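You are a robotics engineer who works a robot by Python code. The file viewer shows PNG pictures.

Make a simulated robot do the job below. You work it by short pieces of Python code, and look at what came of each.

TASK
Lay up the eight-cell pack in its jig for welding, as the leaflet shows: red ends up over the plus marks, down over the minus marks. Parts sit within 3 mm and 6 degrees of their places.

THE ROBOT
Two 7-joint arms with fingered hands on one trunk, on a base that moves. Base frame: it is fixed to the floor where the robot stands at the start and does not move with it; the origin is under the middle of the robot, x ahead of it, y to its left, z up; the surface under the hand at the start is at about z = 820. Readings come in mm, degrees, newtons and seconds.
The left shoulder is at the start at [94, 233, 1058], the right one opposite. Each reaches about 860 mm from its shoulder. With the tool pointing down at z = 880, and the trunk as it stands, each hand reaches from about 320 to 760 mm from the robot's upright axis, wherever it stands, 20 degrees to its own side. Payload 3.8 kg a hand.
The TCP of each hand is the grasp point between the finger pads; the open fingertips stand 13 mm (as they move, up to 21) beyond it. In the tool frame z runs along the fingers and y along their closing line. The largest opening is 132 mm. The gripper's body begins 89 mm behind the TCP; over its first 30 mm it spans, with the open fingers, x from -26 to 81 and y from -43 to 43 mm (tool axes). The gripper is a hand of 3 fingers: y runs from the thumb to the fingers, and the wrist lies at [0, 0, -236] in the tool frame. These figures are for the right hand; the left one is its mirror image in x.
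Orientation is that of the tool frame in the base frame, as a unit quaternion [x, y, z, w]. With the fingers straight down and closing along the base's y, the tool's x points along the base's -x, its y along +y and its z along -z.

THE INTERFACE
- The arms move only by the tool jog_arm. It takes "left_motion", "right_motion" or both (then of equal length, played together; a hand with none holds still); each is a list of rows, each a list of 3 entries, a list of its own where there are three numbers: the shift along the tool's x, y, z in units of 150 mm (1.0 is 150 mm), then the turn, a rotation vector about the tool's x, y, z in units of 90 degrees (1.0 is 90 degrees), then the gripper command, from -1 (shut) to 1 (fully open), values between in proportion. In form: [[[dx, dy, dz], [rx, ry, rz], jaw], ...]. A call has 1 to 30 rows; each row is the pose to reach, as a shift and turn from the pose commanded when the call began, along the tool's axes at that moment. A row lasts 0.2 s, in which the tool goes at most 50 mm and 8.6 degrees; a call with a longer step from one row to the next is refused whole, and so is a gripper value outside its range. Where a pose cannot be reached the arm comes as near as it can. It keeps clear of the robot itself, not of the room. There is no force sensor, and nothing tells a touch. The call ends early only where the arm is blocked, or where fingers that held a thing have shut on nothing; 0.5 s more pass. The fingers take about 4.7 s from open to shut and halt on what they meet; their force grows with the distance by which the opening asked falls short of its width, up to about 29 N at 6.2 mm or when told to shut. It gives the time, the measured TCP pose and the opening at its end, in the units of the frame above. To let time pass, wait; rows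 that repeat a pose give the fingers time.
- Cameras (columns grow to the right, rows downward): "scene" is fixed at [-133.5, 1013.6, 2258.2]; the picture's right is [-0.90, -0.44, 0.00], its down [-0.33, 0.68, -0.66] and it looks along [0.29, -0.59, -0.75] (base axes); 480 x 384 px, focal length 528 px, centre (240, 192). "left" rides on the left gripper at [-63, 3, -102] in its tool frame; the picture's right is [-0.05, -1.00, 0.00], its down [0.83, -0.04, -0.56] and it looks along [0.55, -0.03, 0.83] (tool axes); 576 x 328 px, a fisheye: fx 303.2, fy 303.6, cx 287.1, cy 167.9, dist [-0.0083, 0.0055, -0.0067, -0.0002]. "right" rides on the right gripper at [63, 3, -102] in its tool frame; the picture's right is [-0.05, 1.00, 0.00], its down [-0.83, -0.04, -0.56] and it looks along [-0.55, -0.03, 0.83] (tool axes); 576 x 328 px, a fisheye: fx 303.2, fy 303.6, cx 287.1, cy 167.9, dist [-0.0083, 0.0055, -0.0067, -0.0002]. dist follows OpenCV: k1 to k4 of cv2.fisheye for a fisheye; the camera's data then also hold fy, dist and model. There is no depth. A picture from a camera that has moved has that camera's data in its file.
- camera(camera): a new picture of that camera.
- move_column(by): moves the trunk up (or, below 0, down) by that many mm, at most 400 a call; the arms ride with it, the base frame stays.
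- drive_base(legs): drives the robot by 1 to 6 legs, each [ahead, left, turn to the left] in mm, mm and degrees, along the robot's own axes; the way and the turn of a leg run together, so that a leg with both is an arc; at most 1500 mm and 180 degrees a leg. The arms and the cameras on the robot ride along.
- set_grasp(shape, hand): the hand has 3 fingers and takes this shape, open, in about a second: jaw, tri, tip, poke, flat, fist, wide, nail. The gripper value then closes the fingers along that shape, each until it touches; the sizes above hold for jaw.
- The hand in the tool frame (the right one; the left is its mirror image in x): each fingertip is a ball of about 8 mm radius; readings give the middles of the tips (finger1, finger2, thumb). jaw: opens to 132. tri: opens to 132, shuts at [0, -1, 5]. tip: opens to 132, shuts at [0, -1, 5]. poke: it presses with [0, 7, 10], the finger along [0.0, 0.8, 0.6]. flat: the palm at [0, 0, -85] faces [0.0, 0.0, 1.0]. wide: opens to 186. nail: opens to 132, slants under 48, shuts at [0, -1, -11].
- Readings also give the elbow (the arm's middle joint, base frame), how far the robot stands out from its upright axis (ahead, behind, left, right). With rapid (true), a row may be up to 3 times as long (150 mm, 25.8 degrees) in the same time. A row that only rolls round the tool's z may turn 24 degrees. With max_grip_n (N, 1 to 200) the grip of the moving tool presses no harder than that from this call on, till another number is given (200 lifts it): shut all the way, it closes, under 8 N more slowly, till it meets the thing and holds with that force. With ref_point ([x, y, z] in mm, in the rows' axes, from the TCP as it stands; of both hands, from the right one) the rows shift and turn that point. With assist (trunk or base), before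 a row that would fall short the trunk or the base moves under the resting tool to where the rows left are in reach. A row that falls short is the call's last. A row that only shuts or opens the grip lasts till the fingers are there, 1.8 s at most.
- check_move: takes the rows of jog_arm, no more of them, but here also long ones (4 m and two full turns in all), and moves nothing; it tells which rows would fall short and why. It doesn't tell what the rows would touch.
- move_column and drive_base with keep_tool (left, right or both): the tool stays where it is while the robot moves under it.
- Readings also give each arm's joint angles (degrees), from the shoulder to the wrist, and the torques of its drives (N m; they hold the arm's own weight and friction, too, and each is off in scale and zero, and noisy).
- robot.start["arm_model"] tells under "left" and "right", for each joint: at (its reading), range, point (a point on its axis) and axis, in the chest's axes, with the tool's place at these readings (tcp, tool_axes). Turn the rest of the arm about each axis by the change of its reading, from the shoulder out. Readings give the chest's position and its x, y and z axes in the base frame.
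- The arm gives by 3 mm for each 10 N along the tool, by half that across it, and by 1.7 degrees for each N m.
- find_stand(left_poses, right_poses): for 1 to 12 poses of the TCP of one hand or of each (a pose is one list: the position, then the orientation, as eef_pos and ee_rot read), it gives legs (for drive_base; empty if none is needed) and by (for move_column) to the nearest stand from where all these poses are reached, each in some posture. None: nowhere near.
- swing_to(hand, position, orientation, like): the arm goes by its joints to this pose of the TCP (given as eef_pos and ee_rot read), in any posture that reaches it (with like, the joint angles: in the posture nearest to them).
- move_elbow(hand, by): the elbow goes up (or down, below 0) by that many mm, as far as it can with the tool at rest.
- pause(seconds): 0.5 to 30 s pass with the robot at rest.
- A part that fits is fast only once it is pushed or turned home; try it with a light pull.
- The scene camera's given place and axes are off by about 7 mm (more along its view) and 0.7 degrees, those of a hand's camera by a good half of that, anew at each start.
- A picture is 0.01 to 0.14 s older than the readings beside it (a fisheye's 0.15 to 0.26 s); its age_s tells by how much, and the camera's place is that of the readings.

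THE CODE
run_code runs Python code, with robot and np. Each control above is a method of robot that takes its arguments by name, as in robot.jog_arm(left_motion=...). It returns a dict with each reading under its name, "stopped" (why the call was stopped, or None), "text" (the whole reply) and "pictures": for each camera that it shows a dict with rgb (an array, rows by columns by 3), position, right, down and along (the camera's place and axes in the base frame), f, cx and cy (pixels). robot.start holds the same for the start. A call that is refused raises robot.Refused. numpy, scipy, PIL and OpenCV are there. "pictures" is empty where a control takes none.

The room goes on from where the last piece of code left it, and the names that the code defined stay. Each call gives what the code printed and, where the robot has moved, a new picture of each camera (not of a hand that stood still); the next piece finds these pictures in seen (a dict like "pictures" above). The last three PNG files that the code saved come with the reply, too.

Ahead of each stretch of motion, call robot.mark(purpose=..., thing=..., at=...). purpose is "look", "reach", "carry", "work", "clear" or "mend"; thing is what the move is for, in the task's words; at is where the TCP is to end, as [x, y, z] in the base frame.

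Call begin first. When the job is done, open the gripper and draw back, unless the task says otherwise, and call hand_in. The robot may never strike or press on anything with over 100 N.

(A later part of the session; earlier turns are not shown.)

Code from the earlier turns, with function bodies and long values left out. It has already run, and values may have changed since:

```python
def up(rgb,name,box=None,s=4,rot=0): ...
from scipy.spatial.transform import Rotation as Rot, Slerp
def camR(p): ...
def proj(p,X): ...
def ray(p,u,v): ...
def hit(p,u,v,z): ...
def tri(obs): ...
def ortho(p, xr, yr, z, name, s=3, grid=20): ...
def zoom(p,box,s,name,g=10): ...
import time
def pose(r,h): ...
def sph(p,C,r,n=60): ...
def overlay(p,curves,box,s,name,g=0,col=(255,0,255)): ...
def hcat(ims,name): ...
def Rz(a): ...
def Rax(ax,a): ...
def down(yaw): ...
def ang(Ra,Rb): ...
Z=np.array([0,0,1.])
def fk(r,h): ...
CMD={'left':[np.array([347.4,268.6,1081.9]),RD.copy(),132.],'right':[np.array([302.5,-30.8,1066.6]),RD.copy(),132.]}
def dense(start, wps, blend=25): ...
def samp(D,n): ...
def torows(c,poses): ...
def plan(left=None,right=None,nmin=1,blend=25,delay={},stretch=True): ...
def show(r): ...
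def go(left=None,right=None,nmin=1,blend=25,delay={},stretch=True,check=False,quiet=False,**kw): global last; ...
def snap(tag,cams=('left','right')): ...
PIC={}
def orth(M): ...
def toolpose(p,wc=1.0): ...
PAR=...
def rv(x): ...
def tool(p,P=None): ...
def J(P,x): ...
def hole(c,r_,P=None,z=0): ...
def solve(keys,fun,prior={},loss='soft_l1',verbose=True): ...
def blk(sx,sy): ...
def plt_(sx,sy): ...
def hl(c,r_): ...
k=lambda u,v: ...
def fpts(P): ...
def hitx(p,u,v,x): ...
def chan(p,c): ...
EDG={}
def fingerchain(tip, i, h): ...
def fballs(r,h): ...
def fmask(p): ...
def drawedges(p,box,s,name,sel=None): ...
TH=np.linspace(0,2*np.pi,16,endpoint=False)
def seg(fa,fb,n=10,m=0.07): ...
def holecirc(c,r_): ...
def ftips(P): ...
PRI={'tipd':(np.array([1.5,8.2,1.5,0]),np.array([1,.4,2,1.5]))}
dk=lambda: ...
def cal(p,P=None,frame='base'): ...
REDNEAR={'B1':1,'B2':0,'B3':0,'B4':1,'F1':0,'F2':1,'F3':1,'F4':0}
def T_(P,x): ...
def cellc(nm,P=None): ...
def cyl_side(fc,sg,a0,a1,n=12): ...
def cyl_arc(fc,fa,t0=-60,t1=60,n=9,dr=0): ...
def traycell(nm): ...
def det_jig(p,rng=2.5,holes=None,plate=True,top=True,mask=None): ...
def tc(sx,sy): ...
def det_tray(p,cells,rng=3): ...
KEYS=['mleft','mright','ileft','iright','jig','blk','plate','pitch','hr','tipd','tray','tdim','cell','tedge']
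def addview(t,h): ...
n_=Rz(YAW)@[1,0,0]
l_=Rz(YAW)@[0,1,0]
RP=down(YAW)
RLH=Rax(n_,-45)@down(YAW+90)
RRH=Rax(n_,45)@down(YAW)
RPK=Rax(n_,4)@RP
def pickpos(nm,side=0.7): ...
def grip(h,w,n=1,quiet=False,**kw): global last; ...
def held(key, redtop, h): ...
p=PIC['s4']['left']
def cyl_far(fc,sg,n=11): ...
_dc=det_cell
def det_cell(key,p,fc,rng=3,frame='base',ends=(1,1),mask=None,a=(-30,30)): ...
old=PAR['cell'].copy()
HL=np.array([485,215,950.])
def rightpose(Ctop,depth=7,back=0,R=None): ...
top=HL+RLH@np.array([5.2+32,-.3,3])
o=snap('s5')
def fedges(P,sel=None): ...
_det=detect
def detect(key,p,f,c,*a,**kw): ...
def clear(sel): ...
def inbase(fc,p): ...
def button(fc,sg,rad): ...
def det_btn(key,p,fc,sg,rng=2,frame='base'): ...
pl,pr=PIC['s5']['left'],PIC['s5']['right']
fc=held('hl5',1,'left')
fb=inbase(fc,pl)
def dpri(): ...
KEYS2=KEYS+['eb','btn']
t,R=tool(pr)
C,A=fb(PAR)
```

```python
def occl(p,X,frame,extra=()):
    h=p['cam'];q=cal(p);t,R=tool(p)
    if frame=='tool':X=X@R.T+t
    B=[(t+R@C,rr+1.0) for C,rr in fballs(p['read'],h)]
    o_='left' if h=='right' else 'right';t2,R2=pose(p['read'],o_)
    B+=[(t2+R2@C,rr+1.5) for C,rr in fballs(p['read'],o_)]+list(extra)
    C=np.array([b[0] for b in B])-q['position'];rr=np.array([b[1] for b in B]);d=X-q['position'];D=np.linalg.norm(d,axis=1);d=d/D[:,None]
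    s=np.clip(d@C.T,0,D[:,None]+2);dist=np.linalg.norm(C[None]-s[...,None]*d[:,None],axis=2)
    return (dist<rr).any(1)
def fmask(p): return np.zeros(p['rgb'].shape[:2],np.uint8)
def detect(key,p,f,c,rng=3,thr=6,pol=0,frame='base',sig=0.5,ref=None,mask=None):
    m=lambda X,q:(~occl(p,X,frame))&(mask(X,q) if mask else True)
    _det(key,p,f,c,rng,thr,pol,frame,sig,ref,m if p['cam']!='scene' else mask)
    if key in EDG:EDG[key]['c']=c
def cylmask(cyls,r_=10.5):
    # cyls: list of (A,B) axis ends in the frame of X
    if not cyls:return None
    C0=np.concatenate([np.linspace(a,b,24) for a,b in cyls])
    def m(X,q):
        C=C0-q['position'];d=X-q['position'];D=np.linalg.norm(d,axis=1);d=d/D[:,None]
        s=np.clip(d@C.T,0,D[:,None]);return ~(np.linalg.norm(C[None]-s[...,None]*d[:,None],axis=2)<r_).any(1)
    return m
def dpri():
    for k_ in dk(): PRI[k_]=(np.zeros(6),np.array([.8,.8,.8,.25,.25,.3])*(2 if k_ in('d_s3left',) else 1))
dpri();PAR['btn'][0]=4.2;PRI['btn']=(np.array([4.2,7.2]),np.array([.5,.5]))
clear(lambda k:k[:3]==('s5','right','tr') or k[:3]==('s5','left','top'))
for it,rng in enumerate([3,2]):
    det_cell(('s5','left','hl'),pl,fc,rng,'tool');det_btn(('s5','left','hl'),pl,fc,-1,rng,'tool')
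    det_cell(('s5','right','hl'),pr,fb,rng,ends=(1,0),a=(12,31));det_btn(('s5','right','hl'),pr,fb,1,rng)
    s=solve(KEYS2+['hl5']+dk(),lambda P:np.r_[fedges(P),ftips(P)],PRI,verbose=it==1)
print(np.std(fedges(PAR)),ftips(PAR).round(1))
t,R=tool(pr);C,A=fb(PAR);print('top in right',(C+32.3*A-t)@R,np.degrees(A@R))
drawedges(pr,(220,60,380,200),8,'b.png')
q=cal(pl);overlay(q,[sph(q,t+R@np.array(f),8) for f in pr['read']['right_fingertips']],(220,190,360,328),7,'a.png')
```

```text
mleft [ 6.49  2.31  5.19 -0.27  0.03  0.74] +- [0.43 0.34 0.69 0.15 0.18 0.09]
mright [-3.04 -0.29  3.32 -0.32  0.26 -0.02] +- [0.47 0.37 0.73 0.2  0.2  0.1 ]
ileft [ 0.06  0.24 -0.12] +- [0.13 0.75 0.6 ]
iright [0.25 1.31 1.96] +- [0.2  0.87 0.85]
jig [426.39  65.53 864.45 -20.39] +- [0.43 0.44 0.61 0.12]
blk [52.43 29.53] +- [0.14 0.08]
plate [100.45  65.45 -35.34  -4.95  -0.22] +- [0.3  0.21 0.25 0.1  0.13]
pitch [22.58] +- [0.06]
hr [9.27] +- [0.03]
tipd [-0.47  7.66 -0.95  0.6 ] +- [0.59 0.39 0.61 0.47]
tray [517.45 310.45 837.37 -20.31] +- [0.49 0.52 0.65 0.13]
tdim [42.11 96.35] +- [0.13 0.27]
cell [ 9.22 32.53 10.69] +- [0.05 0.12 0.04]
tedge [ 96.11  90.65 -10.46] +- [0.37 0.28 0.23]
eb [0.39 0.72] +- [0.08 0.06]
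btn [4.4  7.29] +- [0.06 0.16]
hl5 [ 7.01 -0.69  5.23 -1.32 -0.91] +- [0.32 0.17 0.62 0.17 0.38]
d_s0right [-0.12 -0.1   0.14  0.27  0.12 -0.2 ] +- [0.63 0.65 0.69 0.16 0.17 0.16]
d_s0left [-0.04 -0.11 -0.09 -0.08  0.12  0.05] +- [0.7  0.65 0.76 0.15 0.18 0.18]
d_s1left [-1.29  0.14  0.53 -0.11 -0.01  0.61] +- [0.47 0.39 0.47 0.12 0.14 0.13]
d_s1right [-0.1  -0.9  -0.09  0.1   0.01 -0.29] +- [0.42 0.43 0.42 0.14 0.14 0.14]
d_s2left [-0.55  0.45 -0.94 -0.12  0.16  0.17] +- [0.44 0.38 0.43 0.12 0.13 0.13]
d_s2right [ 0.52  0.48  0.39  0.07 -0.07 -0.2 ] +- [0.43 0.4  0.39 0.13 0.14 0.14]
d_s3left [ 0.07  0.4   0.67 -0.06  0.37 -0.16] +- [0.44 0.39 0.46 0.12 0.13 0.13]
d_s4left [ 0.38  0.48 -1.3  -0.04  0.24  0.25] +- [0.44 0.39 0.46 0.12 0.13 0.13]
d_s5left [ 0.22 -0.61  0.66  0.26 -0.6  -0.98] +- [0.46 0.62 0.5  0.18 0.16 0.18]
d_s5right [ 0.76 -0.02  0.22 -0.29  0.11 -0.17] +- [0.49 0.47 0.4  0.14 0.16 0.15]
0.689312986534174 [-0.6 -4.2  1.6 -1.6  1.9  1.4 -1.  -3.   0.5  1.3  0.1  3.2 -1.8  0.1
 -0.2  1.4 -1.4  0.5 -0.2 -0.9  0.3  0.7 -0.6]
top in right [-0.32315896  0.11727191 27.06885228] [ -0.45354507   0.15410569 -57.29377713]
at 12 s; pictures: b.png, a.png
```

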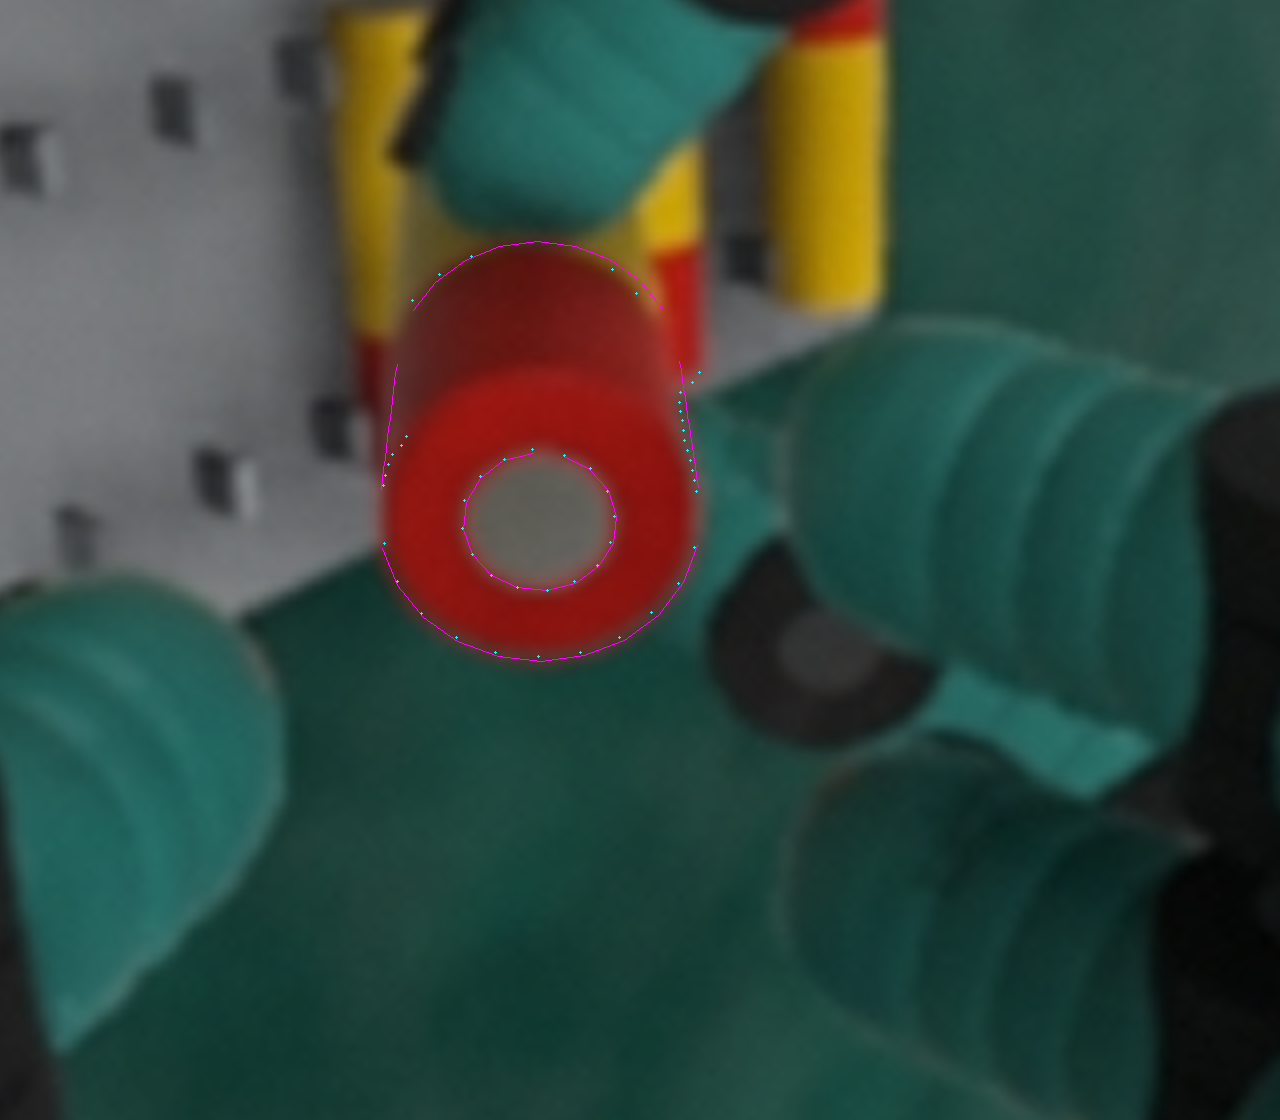

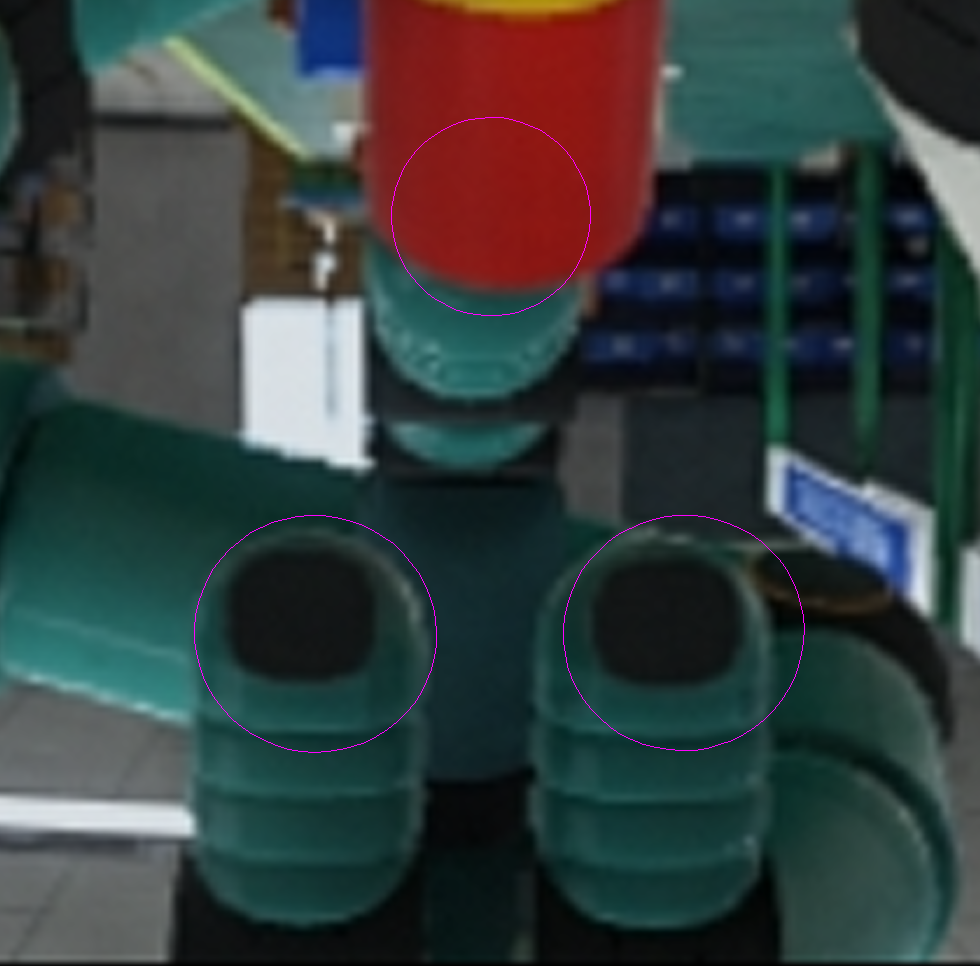

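```python
tR=CMD['right'][0]+RRH@np.array([-0.8,-1.5,29.1]);print(tR)
robot.mark(purpose='reach',thing='red end of the first cell',at=tR.tolist())
r=go(right=[(tR,RRH,24,14)])
o=snap('s6');pl,pr=o['left'],o['right']
print('button expected',proj(cal(pr,None,'tool'),np.array([0.4,1.7,-2])))
hcat([zoom(pl,(220,150,370,300),5,None,10),zoom(pr,(215,80,365,230),5,None,10)],'a.png')
```

```text
[475.1380099  185.24775385 972.55670632]
left [486.5 214.8 951.1] err [ 1.5 -0.2  1.1] [ 0.07  0.25 -0.31] w 14.8 [[-12.2, 16.4, 5.3], [11.7, 14.7, 4.4], [-0.4, -13.7, 3.0]] q [103.8, 85.8, -64.8, 91.2, -37.7, 85.6, 10.5]
right [476.3 185.6 972.3] err [ 1.2  0.4 -0.3] [ 0.04 -0.06  0.  ] w 23.5 [[11.8, 20.1, 4.7], [-12.6, 19.9, 5.0], [-0.1, -21.7, 4.2]] q [121.6, 37.8, -66.2, 104.8, 77.8, -57.8, 29.9]
t 12.8 stopped None chest [47.8, 0.5, 1043.9]
button expected [291.68823288 156.67339137]
at 13 s; pictures: scene, right, a.png
```

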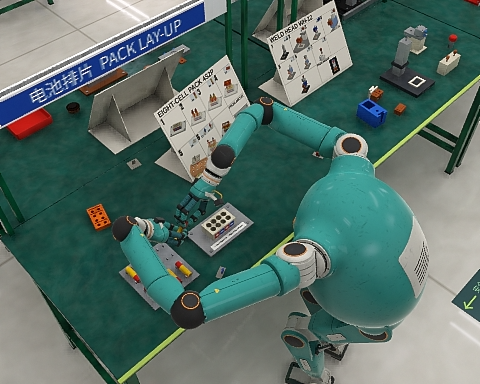

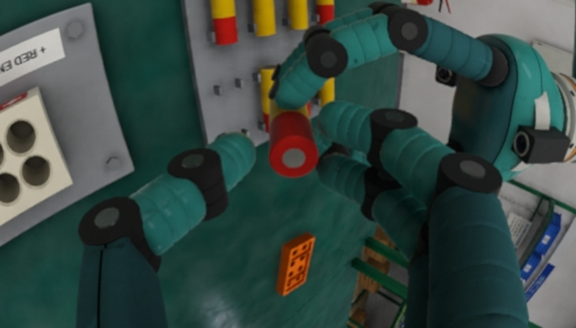

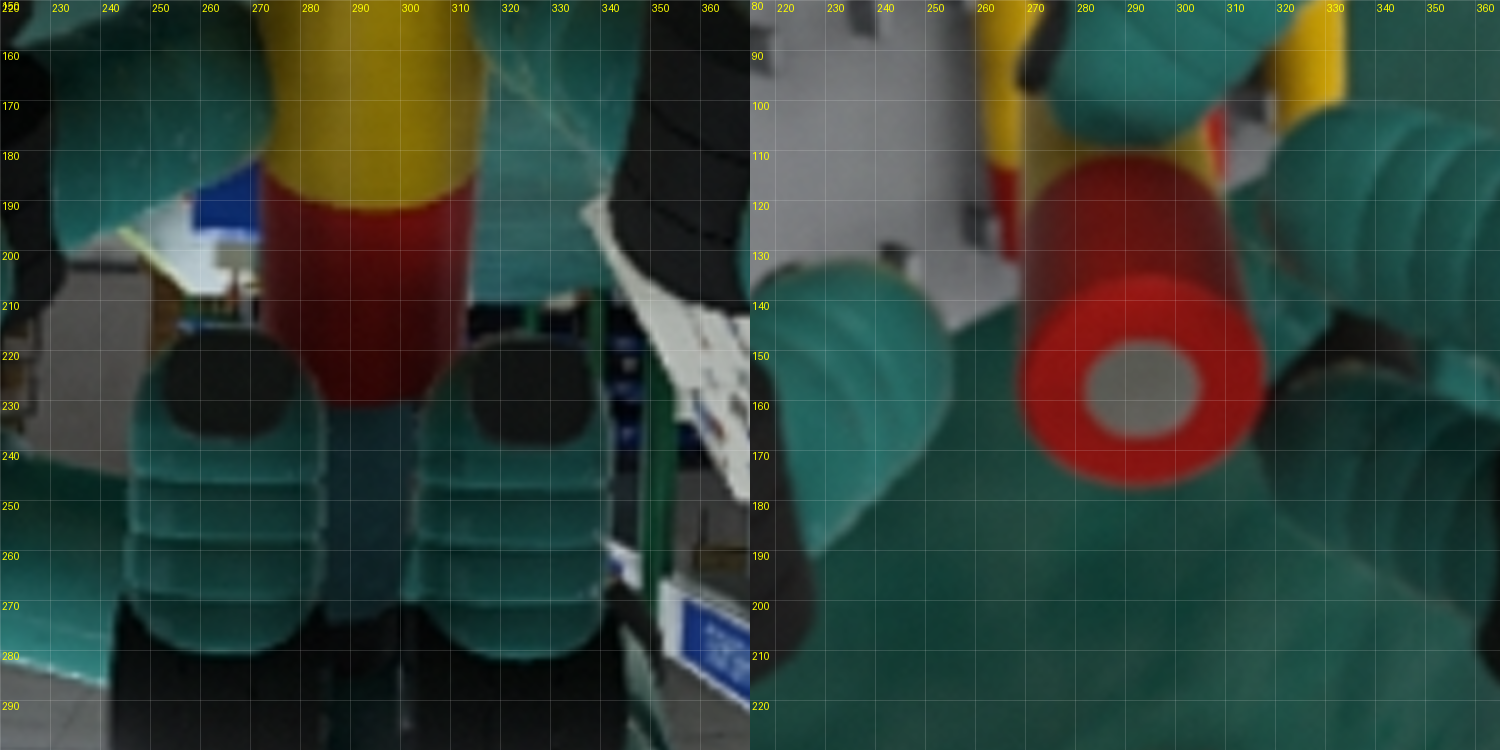

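```python
r=grip('right',0,max_grip_n=8)
o=snap('s7');pl,pr=o['left'],o['right']
hcat([zoom(pl,(220,150,370,300),5,None,10),zoom(pr,(215,80,365,230),5,None,10)],'a.png')
```

```text
left [486.4 214.7 951.3] err [ 1.4 -0.3  1.3] [-0.11  0.13 -0.24] w 14.8 [[-12.2, 16.4, 5.3], [11.7, 14.7, 4.4], [-0.4, -13.7, 3.0]] q [103.8, 85.8, -64.8, 91.3, -37.6, 85.6, 10.5]
right [476.  185.6 972.4] err [ 0.9  0.4 -0.2] [ 0.04 -0.06  0.  ] w 9.3 [[10.7, 13.1, 6.4], [-12.2, 10.8, 4.8], [-0.4, -14.5, 4.5]] q [121.6, 37.8, -66.2, 104.9, 77.8, -57.8, 30.0]
t 14.3 stopped None chest [47.8, 0.4, 1043.9]
at 14 s; pictures: scene, right, a.png
```

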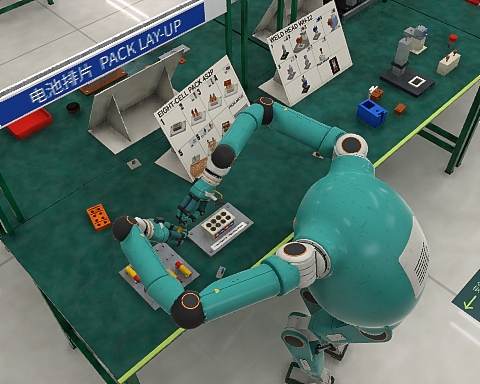

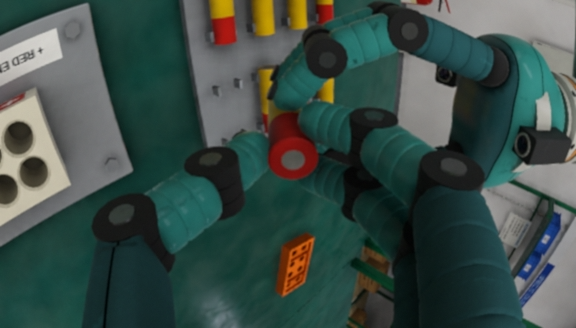

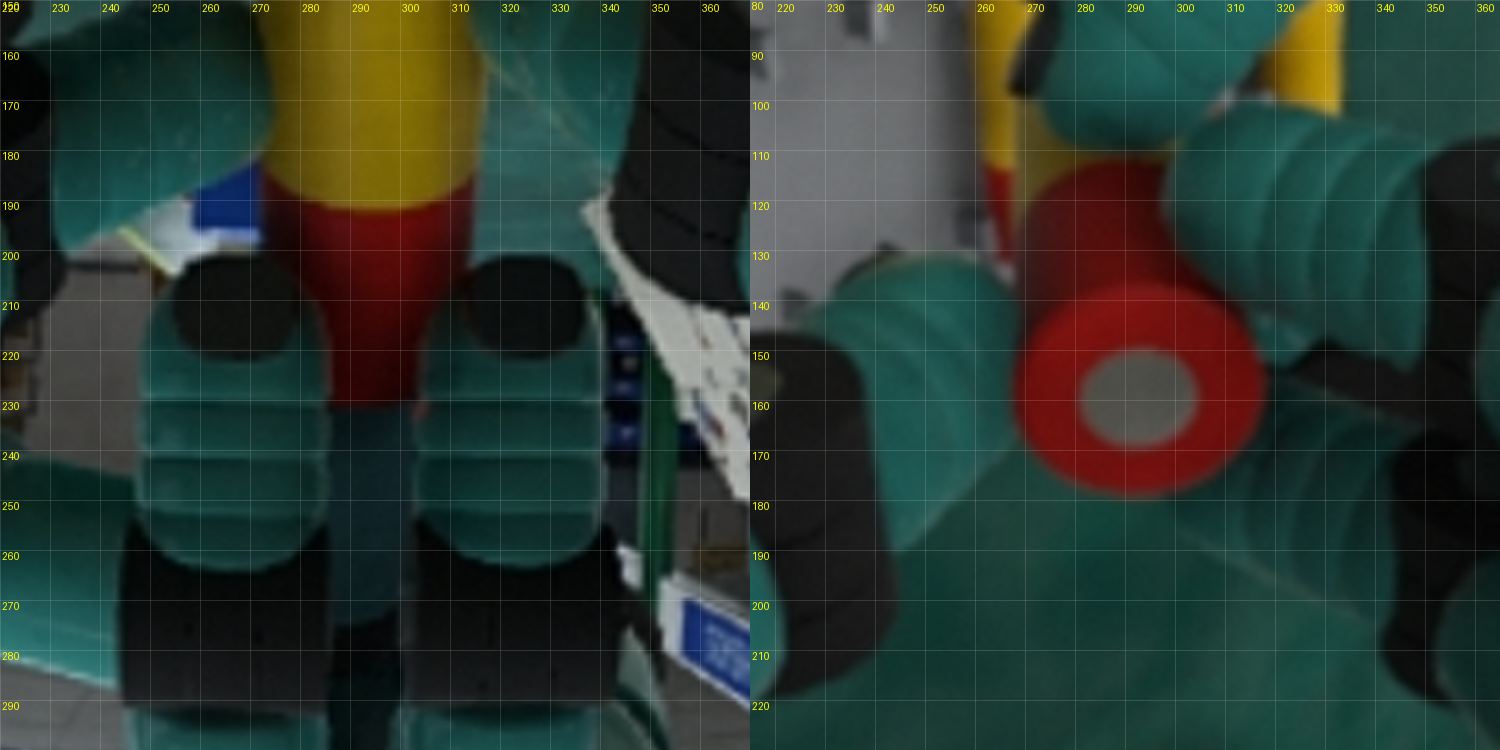

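```python
robot.mark(purpose='carry',thing='first cell, red end up, to a plus hole',at=(hole(1,'b')+Z*36).tolist())
r=grip('left',25)
o=snap('s8');pl,pr=o['left'],o['right']
def fit_handover(tag,redtop,holder,init,draw='a.png',verbose=True):
    pl,pr=PIC[tag]['left'],PIC[tag]['right'];key='h_'+tag
    for h in('left','right'):addview(tag,h)
    dpri();PAR['d_'+tag+'left']=PAR['d_s5left'].copy();PAR['d_'+tag+'right']=PAR['d_s5right'].copy()
    pri=dict(PRI)
    for h in('left','right'):pri['d_'+tag+h]=(PAR['d_s5'+h].copy(),np.array([.6,.6,.6,.2,.2,.2]))
    PAR[key]=np.array(init,float);fc=held(key,redtop,holder);fb=inbase(fc,PIC[tag][holder]);sg=1 if redtop else -1
    sel=lambda k:k[0]=='x'+tag
    for it,rng in enumerate([6,3,2]):
        det_cell(('x'+tag,'l'),pl,fb,rng);det_btn(('x'+tag,'l'),pl,fb,-sg,min(rng,3))
        det_btn(('x'+tag,'r'),pr,fb,sg,rng)
        detect(('x'+tag,'r','far'),pr,cyl_far(fb,sg),'RB',rng,6,-1,'base',0.6,lambda P:fb(P)[0])
        if it: detect(('x'+tag,'r','ry'),pr,cyl_arc(fb,lambda P:P['cell'][2],-45,45),'G',rng,6,0,'base',0.6)
        s=solve([key,'d_'+tag+'left','d_'+tag+'right'],lambda P:fedges(P,sel),pri,verbose=False)
    t,R=tool(pr);C,A=fb(PAR);U=A*sg;top=(C+32.5*U-t)@R;bot=(C-32.5*U-t)@R
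    if verbose:print('rms',np.std(fedges(PAR,sel)).round(2),PAR[key].round(2),'in right: top',top.round(2),'bottom',bot.round(2))
    if draw:hcat([drawedges(pl,(220,50,380,290),4,None,sel),drawedges(pr,(200,30,380,210),5.33,None,sel)],draw)
    clear(sel);return top,bot
top,bot=fit_handover('s8',1,'right',[0,1.5,29.5,0,0])
```

```text
left [486.5 214.8 951.3] err [ 1.5 -0.2  1.3] [ 0.04  0.11 -0.25] w 24.4 [[-11.8, 20.2, 5.3], [11.5, 19.7, 5.5], [0.0, -21.3, 4.6]] q [103.8, 85.8, -64.8, 91.2, -37.6, 85.6, 10.5]
right [475.9 185.6 972.4] err [ 0.8  0.4 -0.2] [ 0.04 -0.06  0.  ] w 8.6 [[10.7, 13.1, 6.4], [-12.2, 10.8, 4.8], [-0.4, -14.5, 4.5]] q [121.6, 37.8, -66.2, 104.9, 77.8, -57.8, 29.9]
t 15.5 stopped None chest [47.8, 0.4, 1043.9]
rms 0.69 [ 1.47  1.06 27.3  -0.43  1.8 ] in right: top [ 1.22  2.08 -5.18] bottom [1.710e+00 4.000e-02 5.979e+01]
at 16 s; pictures: scene, left, a.png
```

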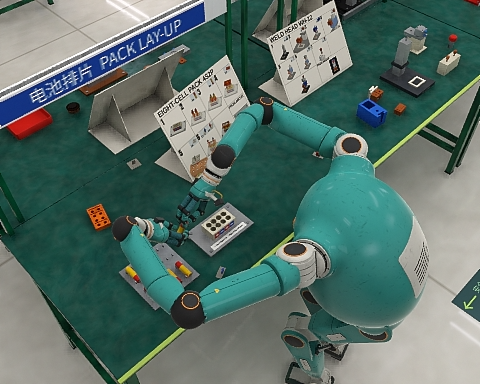

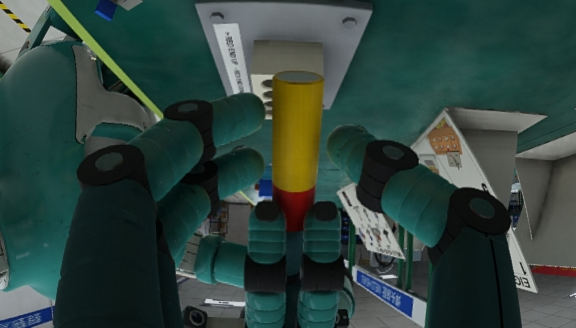

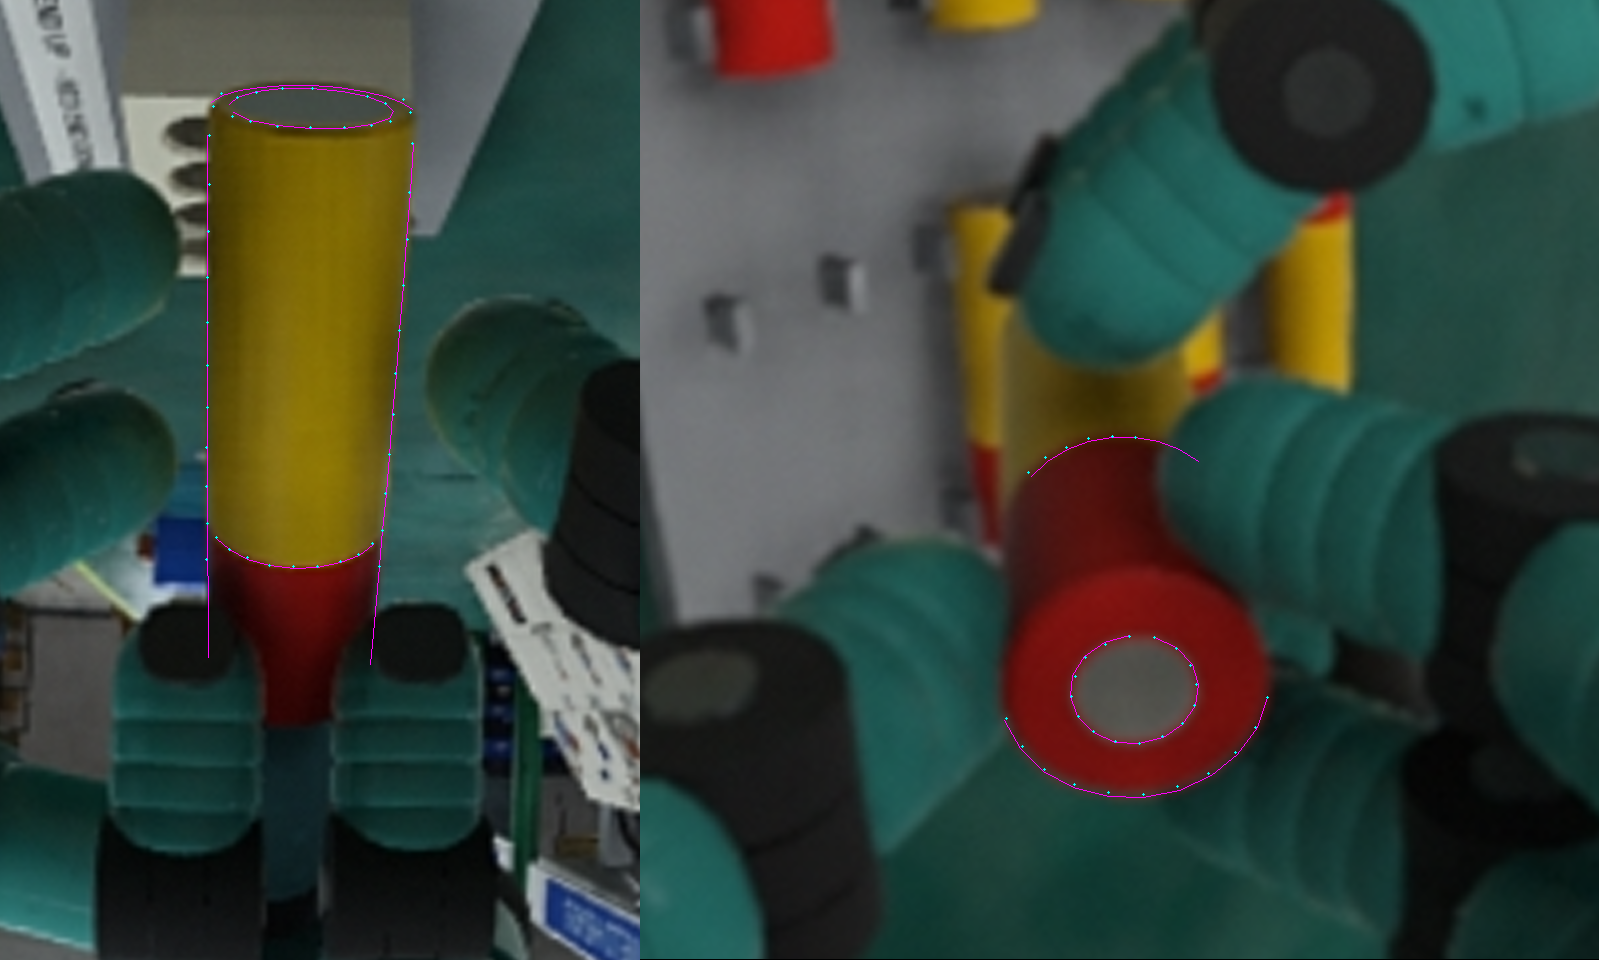

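```python
def upright(top,bot,R0=None):
    R0=RP if R0 is None else R0
    a=(bot-top)/np.linalg.norm(bot-top);w=R0@a;ax=np.cross(w,-Z)
    return Rot.from_rotvec(ax/max(np.linalg.norm(ax),1e-9)*np.arcsin(np.linalg.norm(ax))).as_matrix()@R0
RI=upright(top,bot);tI=hole(1,'b')+Z*6-RI@bot
def pickpos(nm,side=0.7):
    g=cellc(nm)+n_*5.0-l_*side;g[2]=844.2;return g
wl=[(HL-RLH[:,2]*30,RLH,25,25),(pickpos('B1')+Z*50,RP,25)]
out,n=plan(left=wl)
X=np.array([hole(1,'b')+Z*z for z in(0,10,30,50)])
for i,(t,R,g) in enumerate(out['left']):
    p=dict(PIC['s8']['left']);p['tp']=(t,R);p['tag']='none'
    print(i,t.round(),proj(cal(p),X).round().tolist(),occl(p,X,'base'))
print(tI)
```

```text
0 [488. 223. 959.] [[297.0, 85.0], [297.0, 95.0], [296.0, 116.0], [296.0, 138.0]] [False False False False]
1 [496. 237. 964.] [[302.0, 92.0], [302.0, 102.0], [302.0, 122.0], [303.0, 143.0]] [False False False False]
2 [504. 249. 961.] [[313.0, 110.0], [313.0, 119.0], [315.0, 138.0], [317.0, 158.0]] [False False False False]
3 [512. 258. 956.] [[327.0, 127.0], [329.0, 136.0], [331.0, 154.0], [334.0, 174.0]] [False  True  True False]
4 [520. 268. 949.] [[345.0, 143.0], [346.0, 152.0], [350.0, 170.0], [354.0, 189.0]] [ True  True  True False]
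5 [527. 277. 943.] [[365.0, 158.0], [367.0, 167.0], [372.0, 184.0], [376.0, 203.0]] [ True  True  True False]
6 [535. 286. 937.] [[387.0, 171.0], [390.0, 179.0], [396.0, 196.0], [401.0, 214.0]] [ True  True  True  True]
7 [542. 295. 931.] [[412.0, 182.0], [415.0, 190.0], [421.0, 207.0], [428.0, 224.0]] [ True  True  True  True]
8 [550. 304. 925.] [[438.0, 191.0], [442.0, 199.0], [449.0, 215.0], [457.0, 232.0]] [ True  True  True  True]
9 [557. 313. 919.] [[467.0, 197.0], [471.0, 205.0], [479.0, 221.0], [488.0, 237.0]] [ True  True  True  True]
10 [565. 322. 913.] [[497.0, 201.0], [502.0, 208.0], [511.0, 224.0], [520.0, 240.0]] [ True  True  True  True]
11 [573. 331. 907.] [[529.0, 201.0], [534.0, 208.0], [544.0, 223.0], [554.0, 239.0]] [False False False False]
12 [580. 340. 901.] [[561.0, 198.0], [567.0, 205.0], [578.0, 219.0], [588.0, 235.0]] [False False False False]
13 [586. 347. 897.] [[587.0, 192.0], [593.0, 199.0], [605.0, 213.0], [616.0, 228.0]] [False False False False]
14 [589. 351. 894.] [[600.0, 189.0], [606.0, 195.0], [618.0, 209.0], [629.0, 224.0]] [False False False False]
[449.29606213  91.11348218 930.21975727]
at 16 s; pictures: none, as the robot has not moved
```

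```python
HLB=HL-RLH[:,2]*32
r=go(left=[(HLB,RLH,25,25)],right=[(tI+Z*32+l_*10,Rax(n_,3)@RI,0),(tI,RI,0,18)],delay={'right':2},stretch=False,blend=20)
o=snap('s9');pl,pr=o['left'],o['right']
hcat([zoom(pl,(220,30,380,230),5,None,10),zoom(pr,(170,0,370,200),5,None,10)],'a.png')
```

```text
left [494.  237.9 972. ] err [ 1.1  1.7 -0.6] [ 0.15  0.13 -0.35] w 24.7 [[-11.8, 20.2, 5.3], [12.2, 20.5, 6.3], [0.0, -21.3, 4.6]] q [105.0, 85.7, -64.0, 85.6, -37.2, 91.2, 8.9]
right [450.6  90.3 931.3] err [ 1.3 -0.8  1.1] [ 0.03  0.05 -0.04] w 8.8 [[10.7, 13.1, 6.4], [-12.2, 10.8, 4.8], [0.3, -12.7, 3.5]] q [131.7, 29.9, -73.7, 88.1, 103.0, -92.6, 18.3]
t 17.9 stopped None chest [47.1, 0.2, 1047.9]
at 18 s; pictures: scene, right, left, a.png
```

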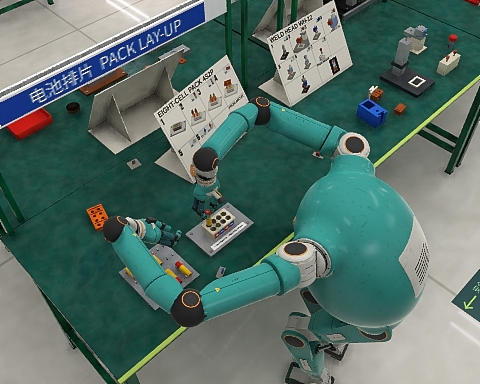

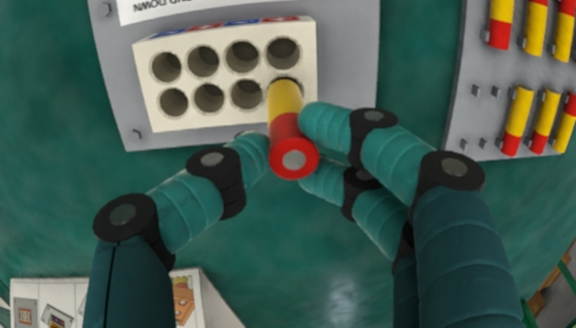

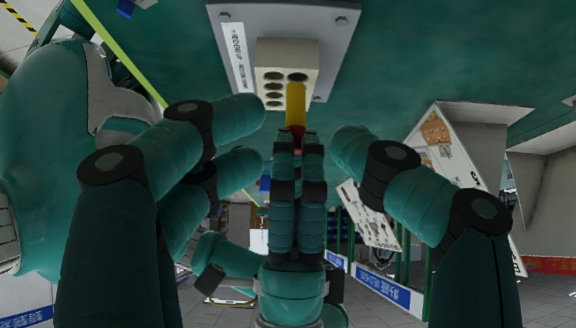

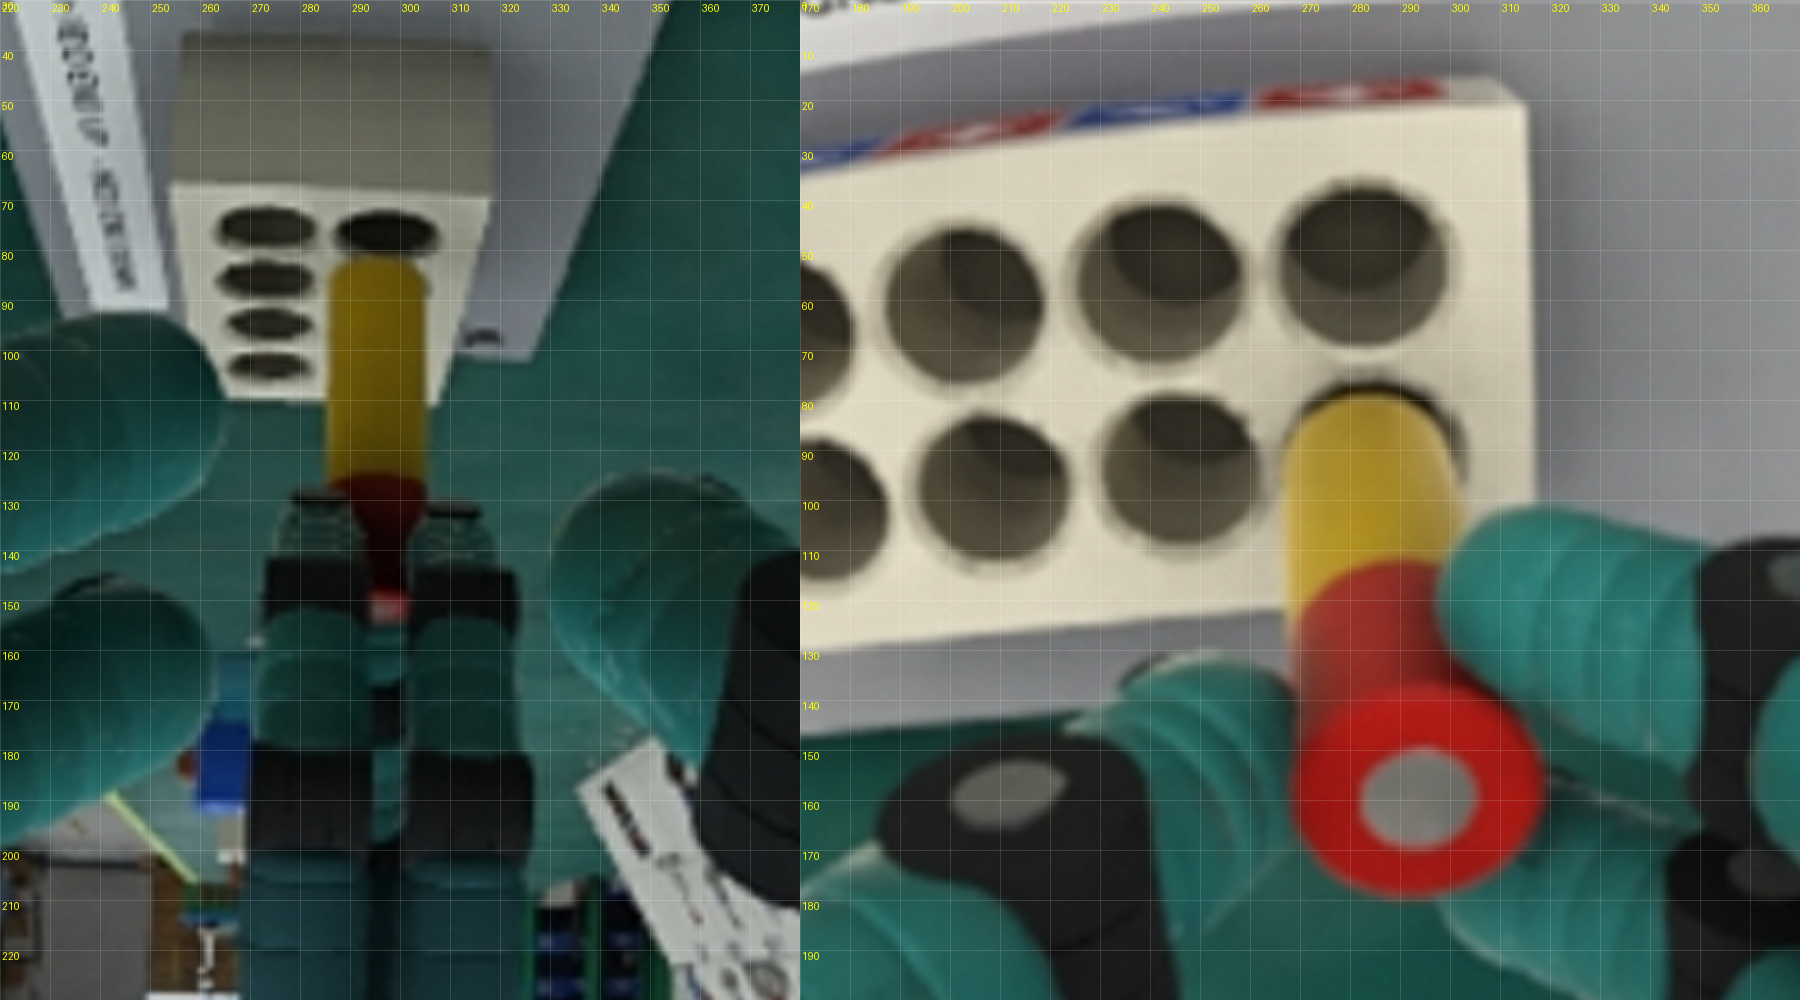

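```python
FILLED=[];STICK=33.
def fit_hover(tag,redtop,target,top0,bot0,cams=('left','right'),draw='a.png',keep=False):
    key='h_'+tag;pr=PIC[tag]['right'];sg=1 if redtop else -1
    for h in cams:addview(tag,h)
    dpri();pri=dict(PRI)
    if 'left' in cams: PAR['d_'+tag+'left']=PAR['d_s5left'].copy();pri['d_'+tag+'left']=(PAR['d_s5left'].copy(),np.array([.8,.8,.8,.3,.3,.3]))
    u=(top0-bot0)/65;PAR[key]=np.r_[(top0+bot0)/2,np.degrees(u[:2])];pri[key]=(PAR[key].copy(),np.array([2,2,1.,3,3]))
    fc=held(key,redtop,'right');fb=inbase(fc,pr);sel=lambda k:k[0]==tag
    clear(sel)
    for it,rng in enumerate([4,2.5,1.5]):
        C,A=fb(PAR);st=[(hole(int(f[0]),f[1],z=3),hole(int(f[0]),f[1],z=STICK-3)) for f in FILLED]
        m=cylmask(st+[(C-30*A,C+30*A)]);m2=cylmask(st)
        emp=[f'{c}{r_}' for c in range(1,5) for r_ in 'fb' if f'{c}{r_}' not in FILLED]
        for h in cams:
            p=PIC[tag][h];det_jig(p,rng,emp,mask=m)
            det_cell((tag,h,'c'),p,fb,rng,ends=(1,1) if h=='right' else ((0,1) if redtop else (1,0)),mask=m2)
            if h=='right':
                det_btn((tag,h,'c'),p,fb,sg,rng)
                for s_ in(1,-1):
                    if (tag,h,'c',s_) in EDG:EDG[(tag,h,'c',s_)]['sig']=1.5
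        solve([key]+['d_'+tag+h for h in cams],lambda P:fedges(P,sel),pri,verbose=False)
    t,R=tool(pr);C,A=fb(PAR);U=A*sg;B=C-32.5*U;Rj=Rz(PAR['jig'][3])
    off=B-hole(int(target[0]),target[1])
    print(cams,'rms',np.std(fedges(PAR,sel)).round(2),'bottom-hole (n,l,z)',(off@Rj).round(2),'tilt',np.degrees(U@Rj)[:2].round(2),'in tool',((B-t)@R).round(2),'d',PAR['d_'+tag+'right'].round(2))
    if draw:hcat([drawedges(PIC[tag][h],(220,30,380,190) if h=='left' else (150,0,410,200),5 if h=='left' else 4,None,sel) for h in cams],draw)
    if not keep:clear(sel)
    return off,U,(B-t)@R
fit_hover('s9',1,'1b',top,bot,('right',))
off,U,botT=fit_hover('s9',1,'1b',top,bot)
q=cal(pr)
for z in(-25,-28,-30,-32,-35):print(z,proj(q,hole(1,'f',z=z)+n_*9.5).round(1),proj(q,hole(2,'f',z=z)+n_*9.5).round(1))
```

```text
('right',) rms 0.35 bottom-hole (n,l,z) [-1.67 -1.1   8.22] tilt [1.7  1.63] in tool [ 3.18 -2.02 59.72] d [-0.79 -0.21  1.26  0.51 -0.06 -0.23]
('left', 'right') rms 0.49 bottom-hole (n,l,z) [-1.66 -1.12  8.53] tilt [1.55 1.62] in tool [ 3.19 -2.02 59.44] d [-0.77 -0.24  1.29  0.53 -0.06 -0.24]
-25 [282.4  59.8] [247.1  62.6]
-28 [282.3  58.7] [247.5  61.5]
-30 [282.2  58. ] [247.7  60.8]
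-32 [282.2  57.4] [248.  60.]
-35 [282.1  56.4] [248.3  59. ]
at 18 s; pictures: a.png
```

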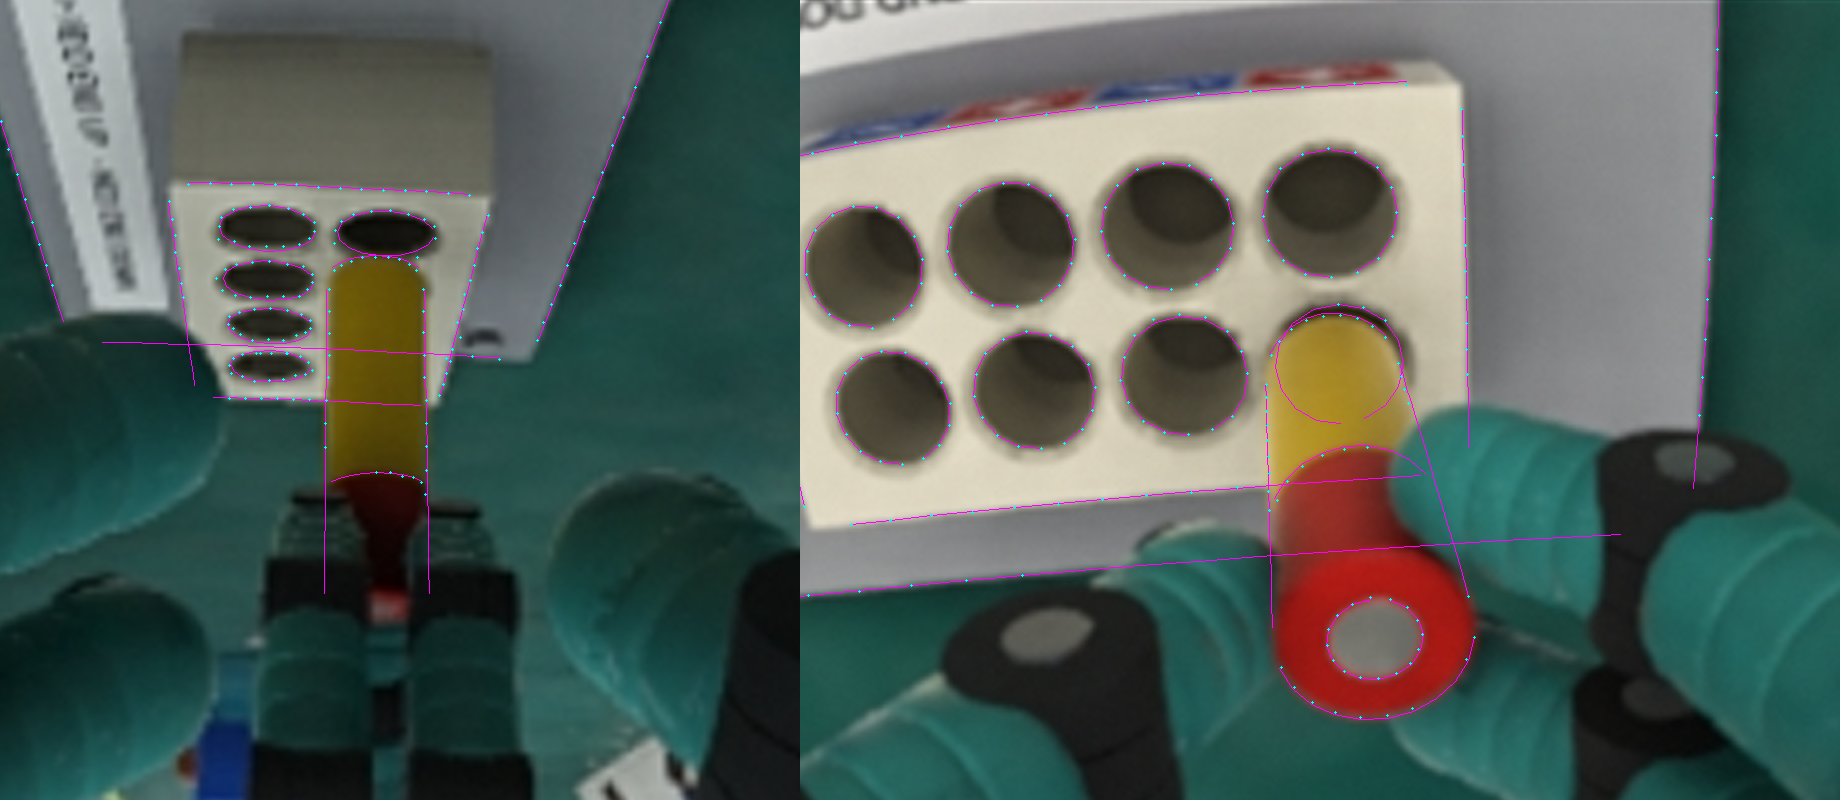

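```python
STICK=35.
def corrected(off,U,botT):
    # commanded pose with the cell's foot at the hole's mouth, upright
    t,R=CMD['right'][:2];B=t+R@botT;ax=np.cross(U,Z)
    R2=Rot.from_rotvec(ax).as_matrix()@R
    return B-off-R2@botT,R2
t0_,R2=corrected(off,U,botT)
r=go(right=[(t0_+Z*1.5,R2,0,6)])
o=snap('s10',('right',))
off,U,botT=fit_hover('s10',1,'1b',top,botT,('right',))
```

```text
left [493.9 237.9 972.2] err [ 1.   1.7 -0.4] [ 0.04  0.11 -0.25] w 24.7 [[-11.8, 20.2, 5.3], [12.2, 20.5, 6.3], [0.0, -21.3, 4.6]] q [105.0, 85.7, -64.0, 85.6, -37.2, 91.1, 8.9]
right [449.1  90.4 925.1] err [-0.  -0.2  1.9] [0.08 0.02 0.05] w 8.8 [[10.7, 13.1, 6.4], [-12.2, 10.8, 4.8], [0.3, -12.7, 3.5]] q [131.1, 31.1, -74.0, 91.4, 100.7, -90.7, 20.0]
t 18.6 stopped None chest [46.9, 0.1, 1047.9]
('right',) rms 0.43 bottom-hole (n,l,z) [ 0.69 -1.2   0.84] tilt [0.37 0.53] in tool [ 3.23 -2.02 59.62] d [ 0.44 -0.71  0.24  0.09  0.4  -0.24]
at 19 s; pictures: scene, right, a.png
```

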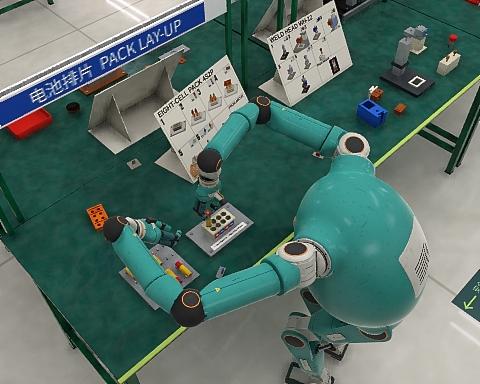

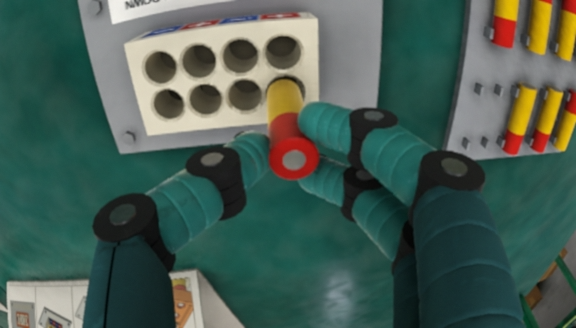

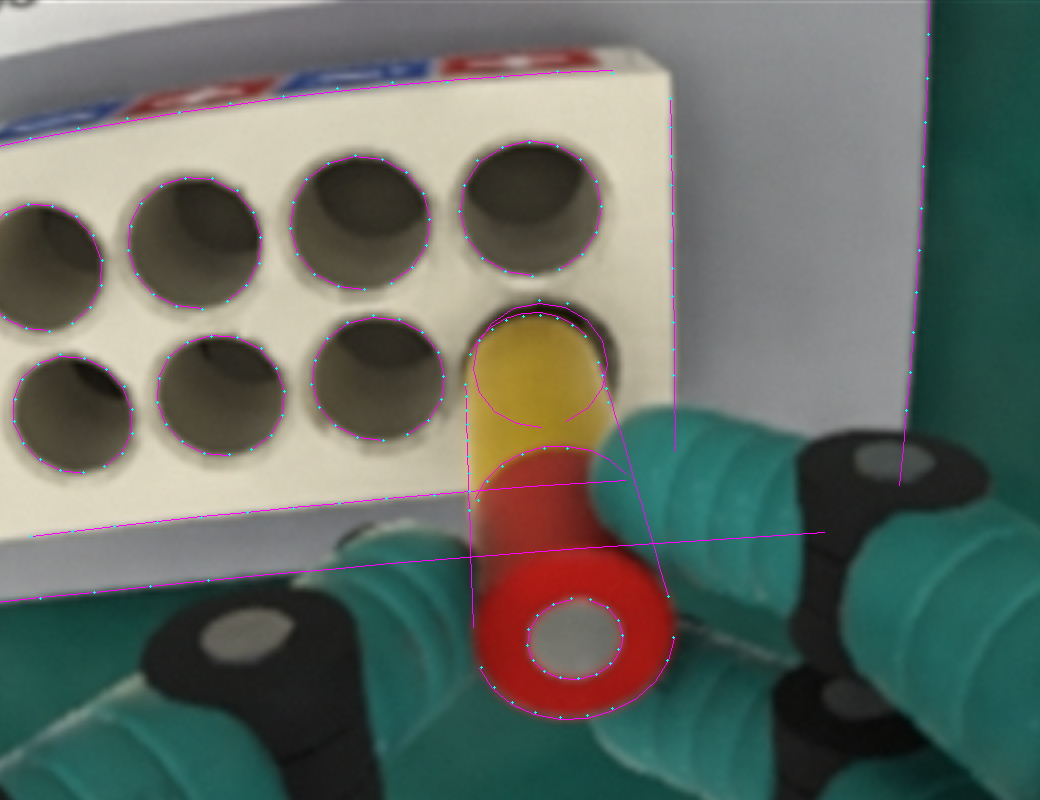

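```python
t1=CMD['right'][0]-off*[1,1,0]
r=go(right=[(t1-Z*0.5,R2,0,3),(t1-Z*7,R2,0,4)],blend=1)
o=snap('s11',('right',))
off,U,botT=fit_hover('s11',1,'1b',top,botT,('right',))
```

```text
left [493.9 238.  972.1] err [ 1.   1.8 -0.5] [ 0.04  0.11 -0.25] w 24.7 [[-11.8, 20.2, 5.3], [12.2, 20.5, 6.3], [0.0, -21.3, 4.6]] q [105.0, 85.7, -64.0, 85.6, -37.2, 91.2, 8.9]
right [449.2  90.5 916.6] err [ 0.3 -1.4  0.4] [0.08 0.02 0.05] w 8.8 [[10.7, 13.1, 6.4], [-12.2, 10.8, 4.8], [0.3, -12.7, 3.5]] q [130.3, 30.8, -74.4, 91.7, 100.0, -90.1, 20.3]
t 19.7 stopped None chest [47.0, 0.2, 1047.9]
('right',) rms 0.58 bottom-hole (n,l,z) [ 1.77 -0.11 -7.94] tilt [-1.15 -0.62] in tool [ 2.16 -1.18 59.22] d [ 0.21 -1.31 -0.71  0.32 -0.01 -0.2 ]
at 20 s; pictures: scene, right, a.png
```

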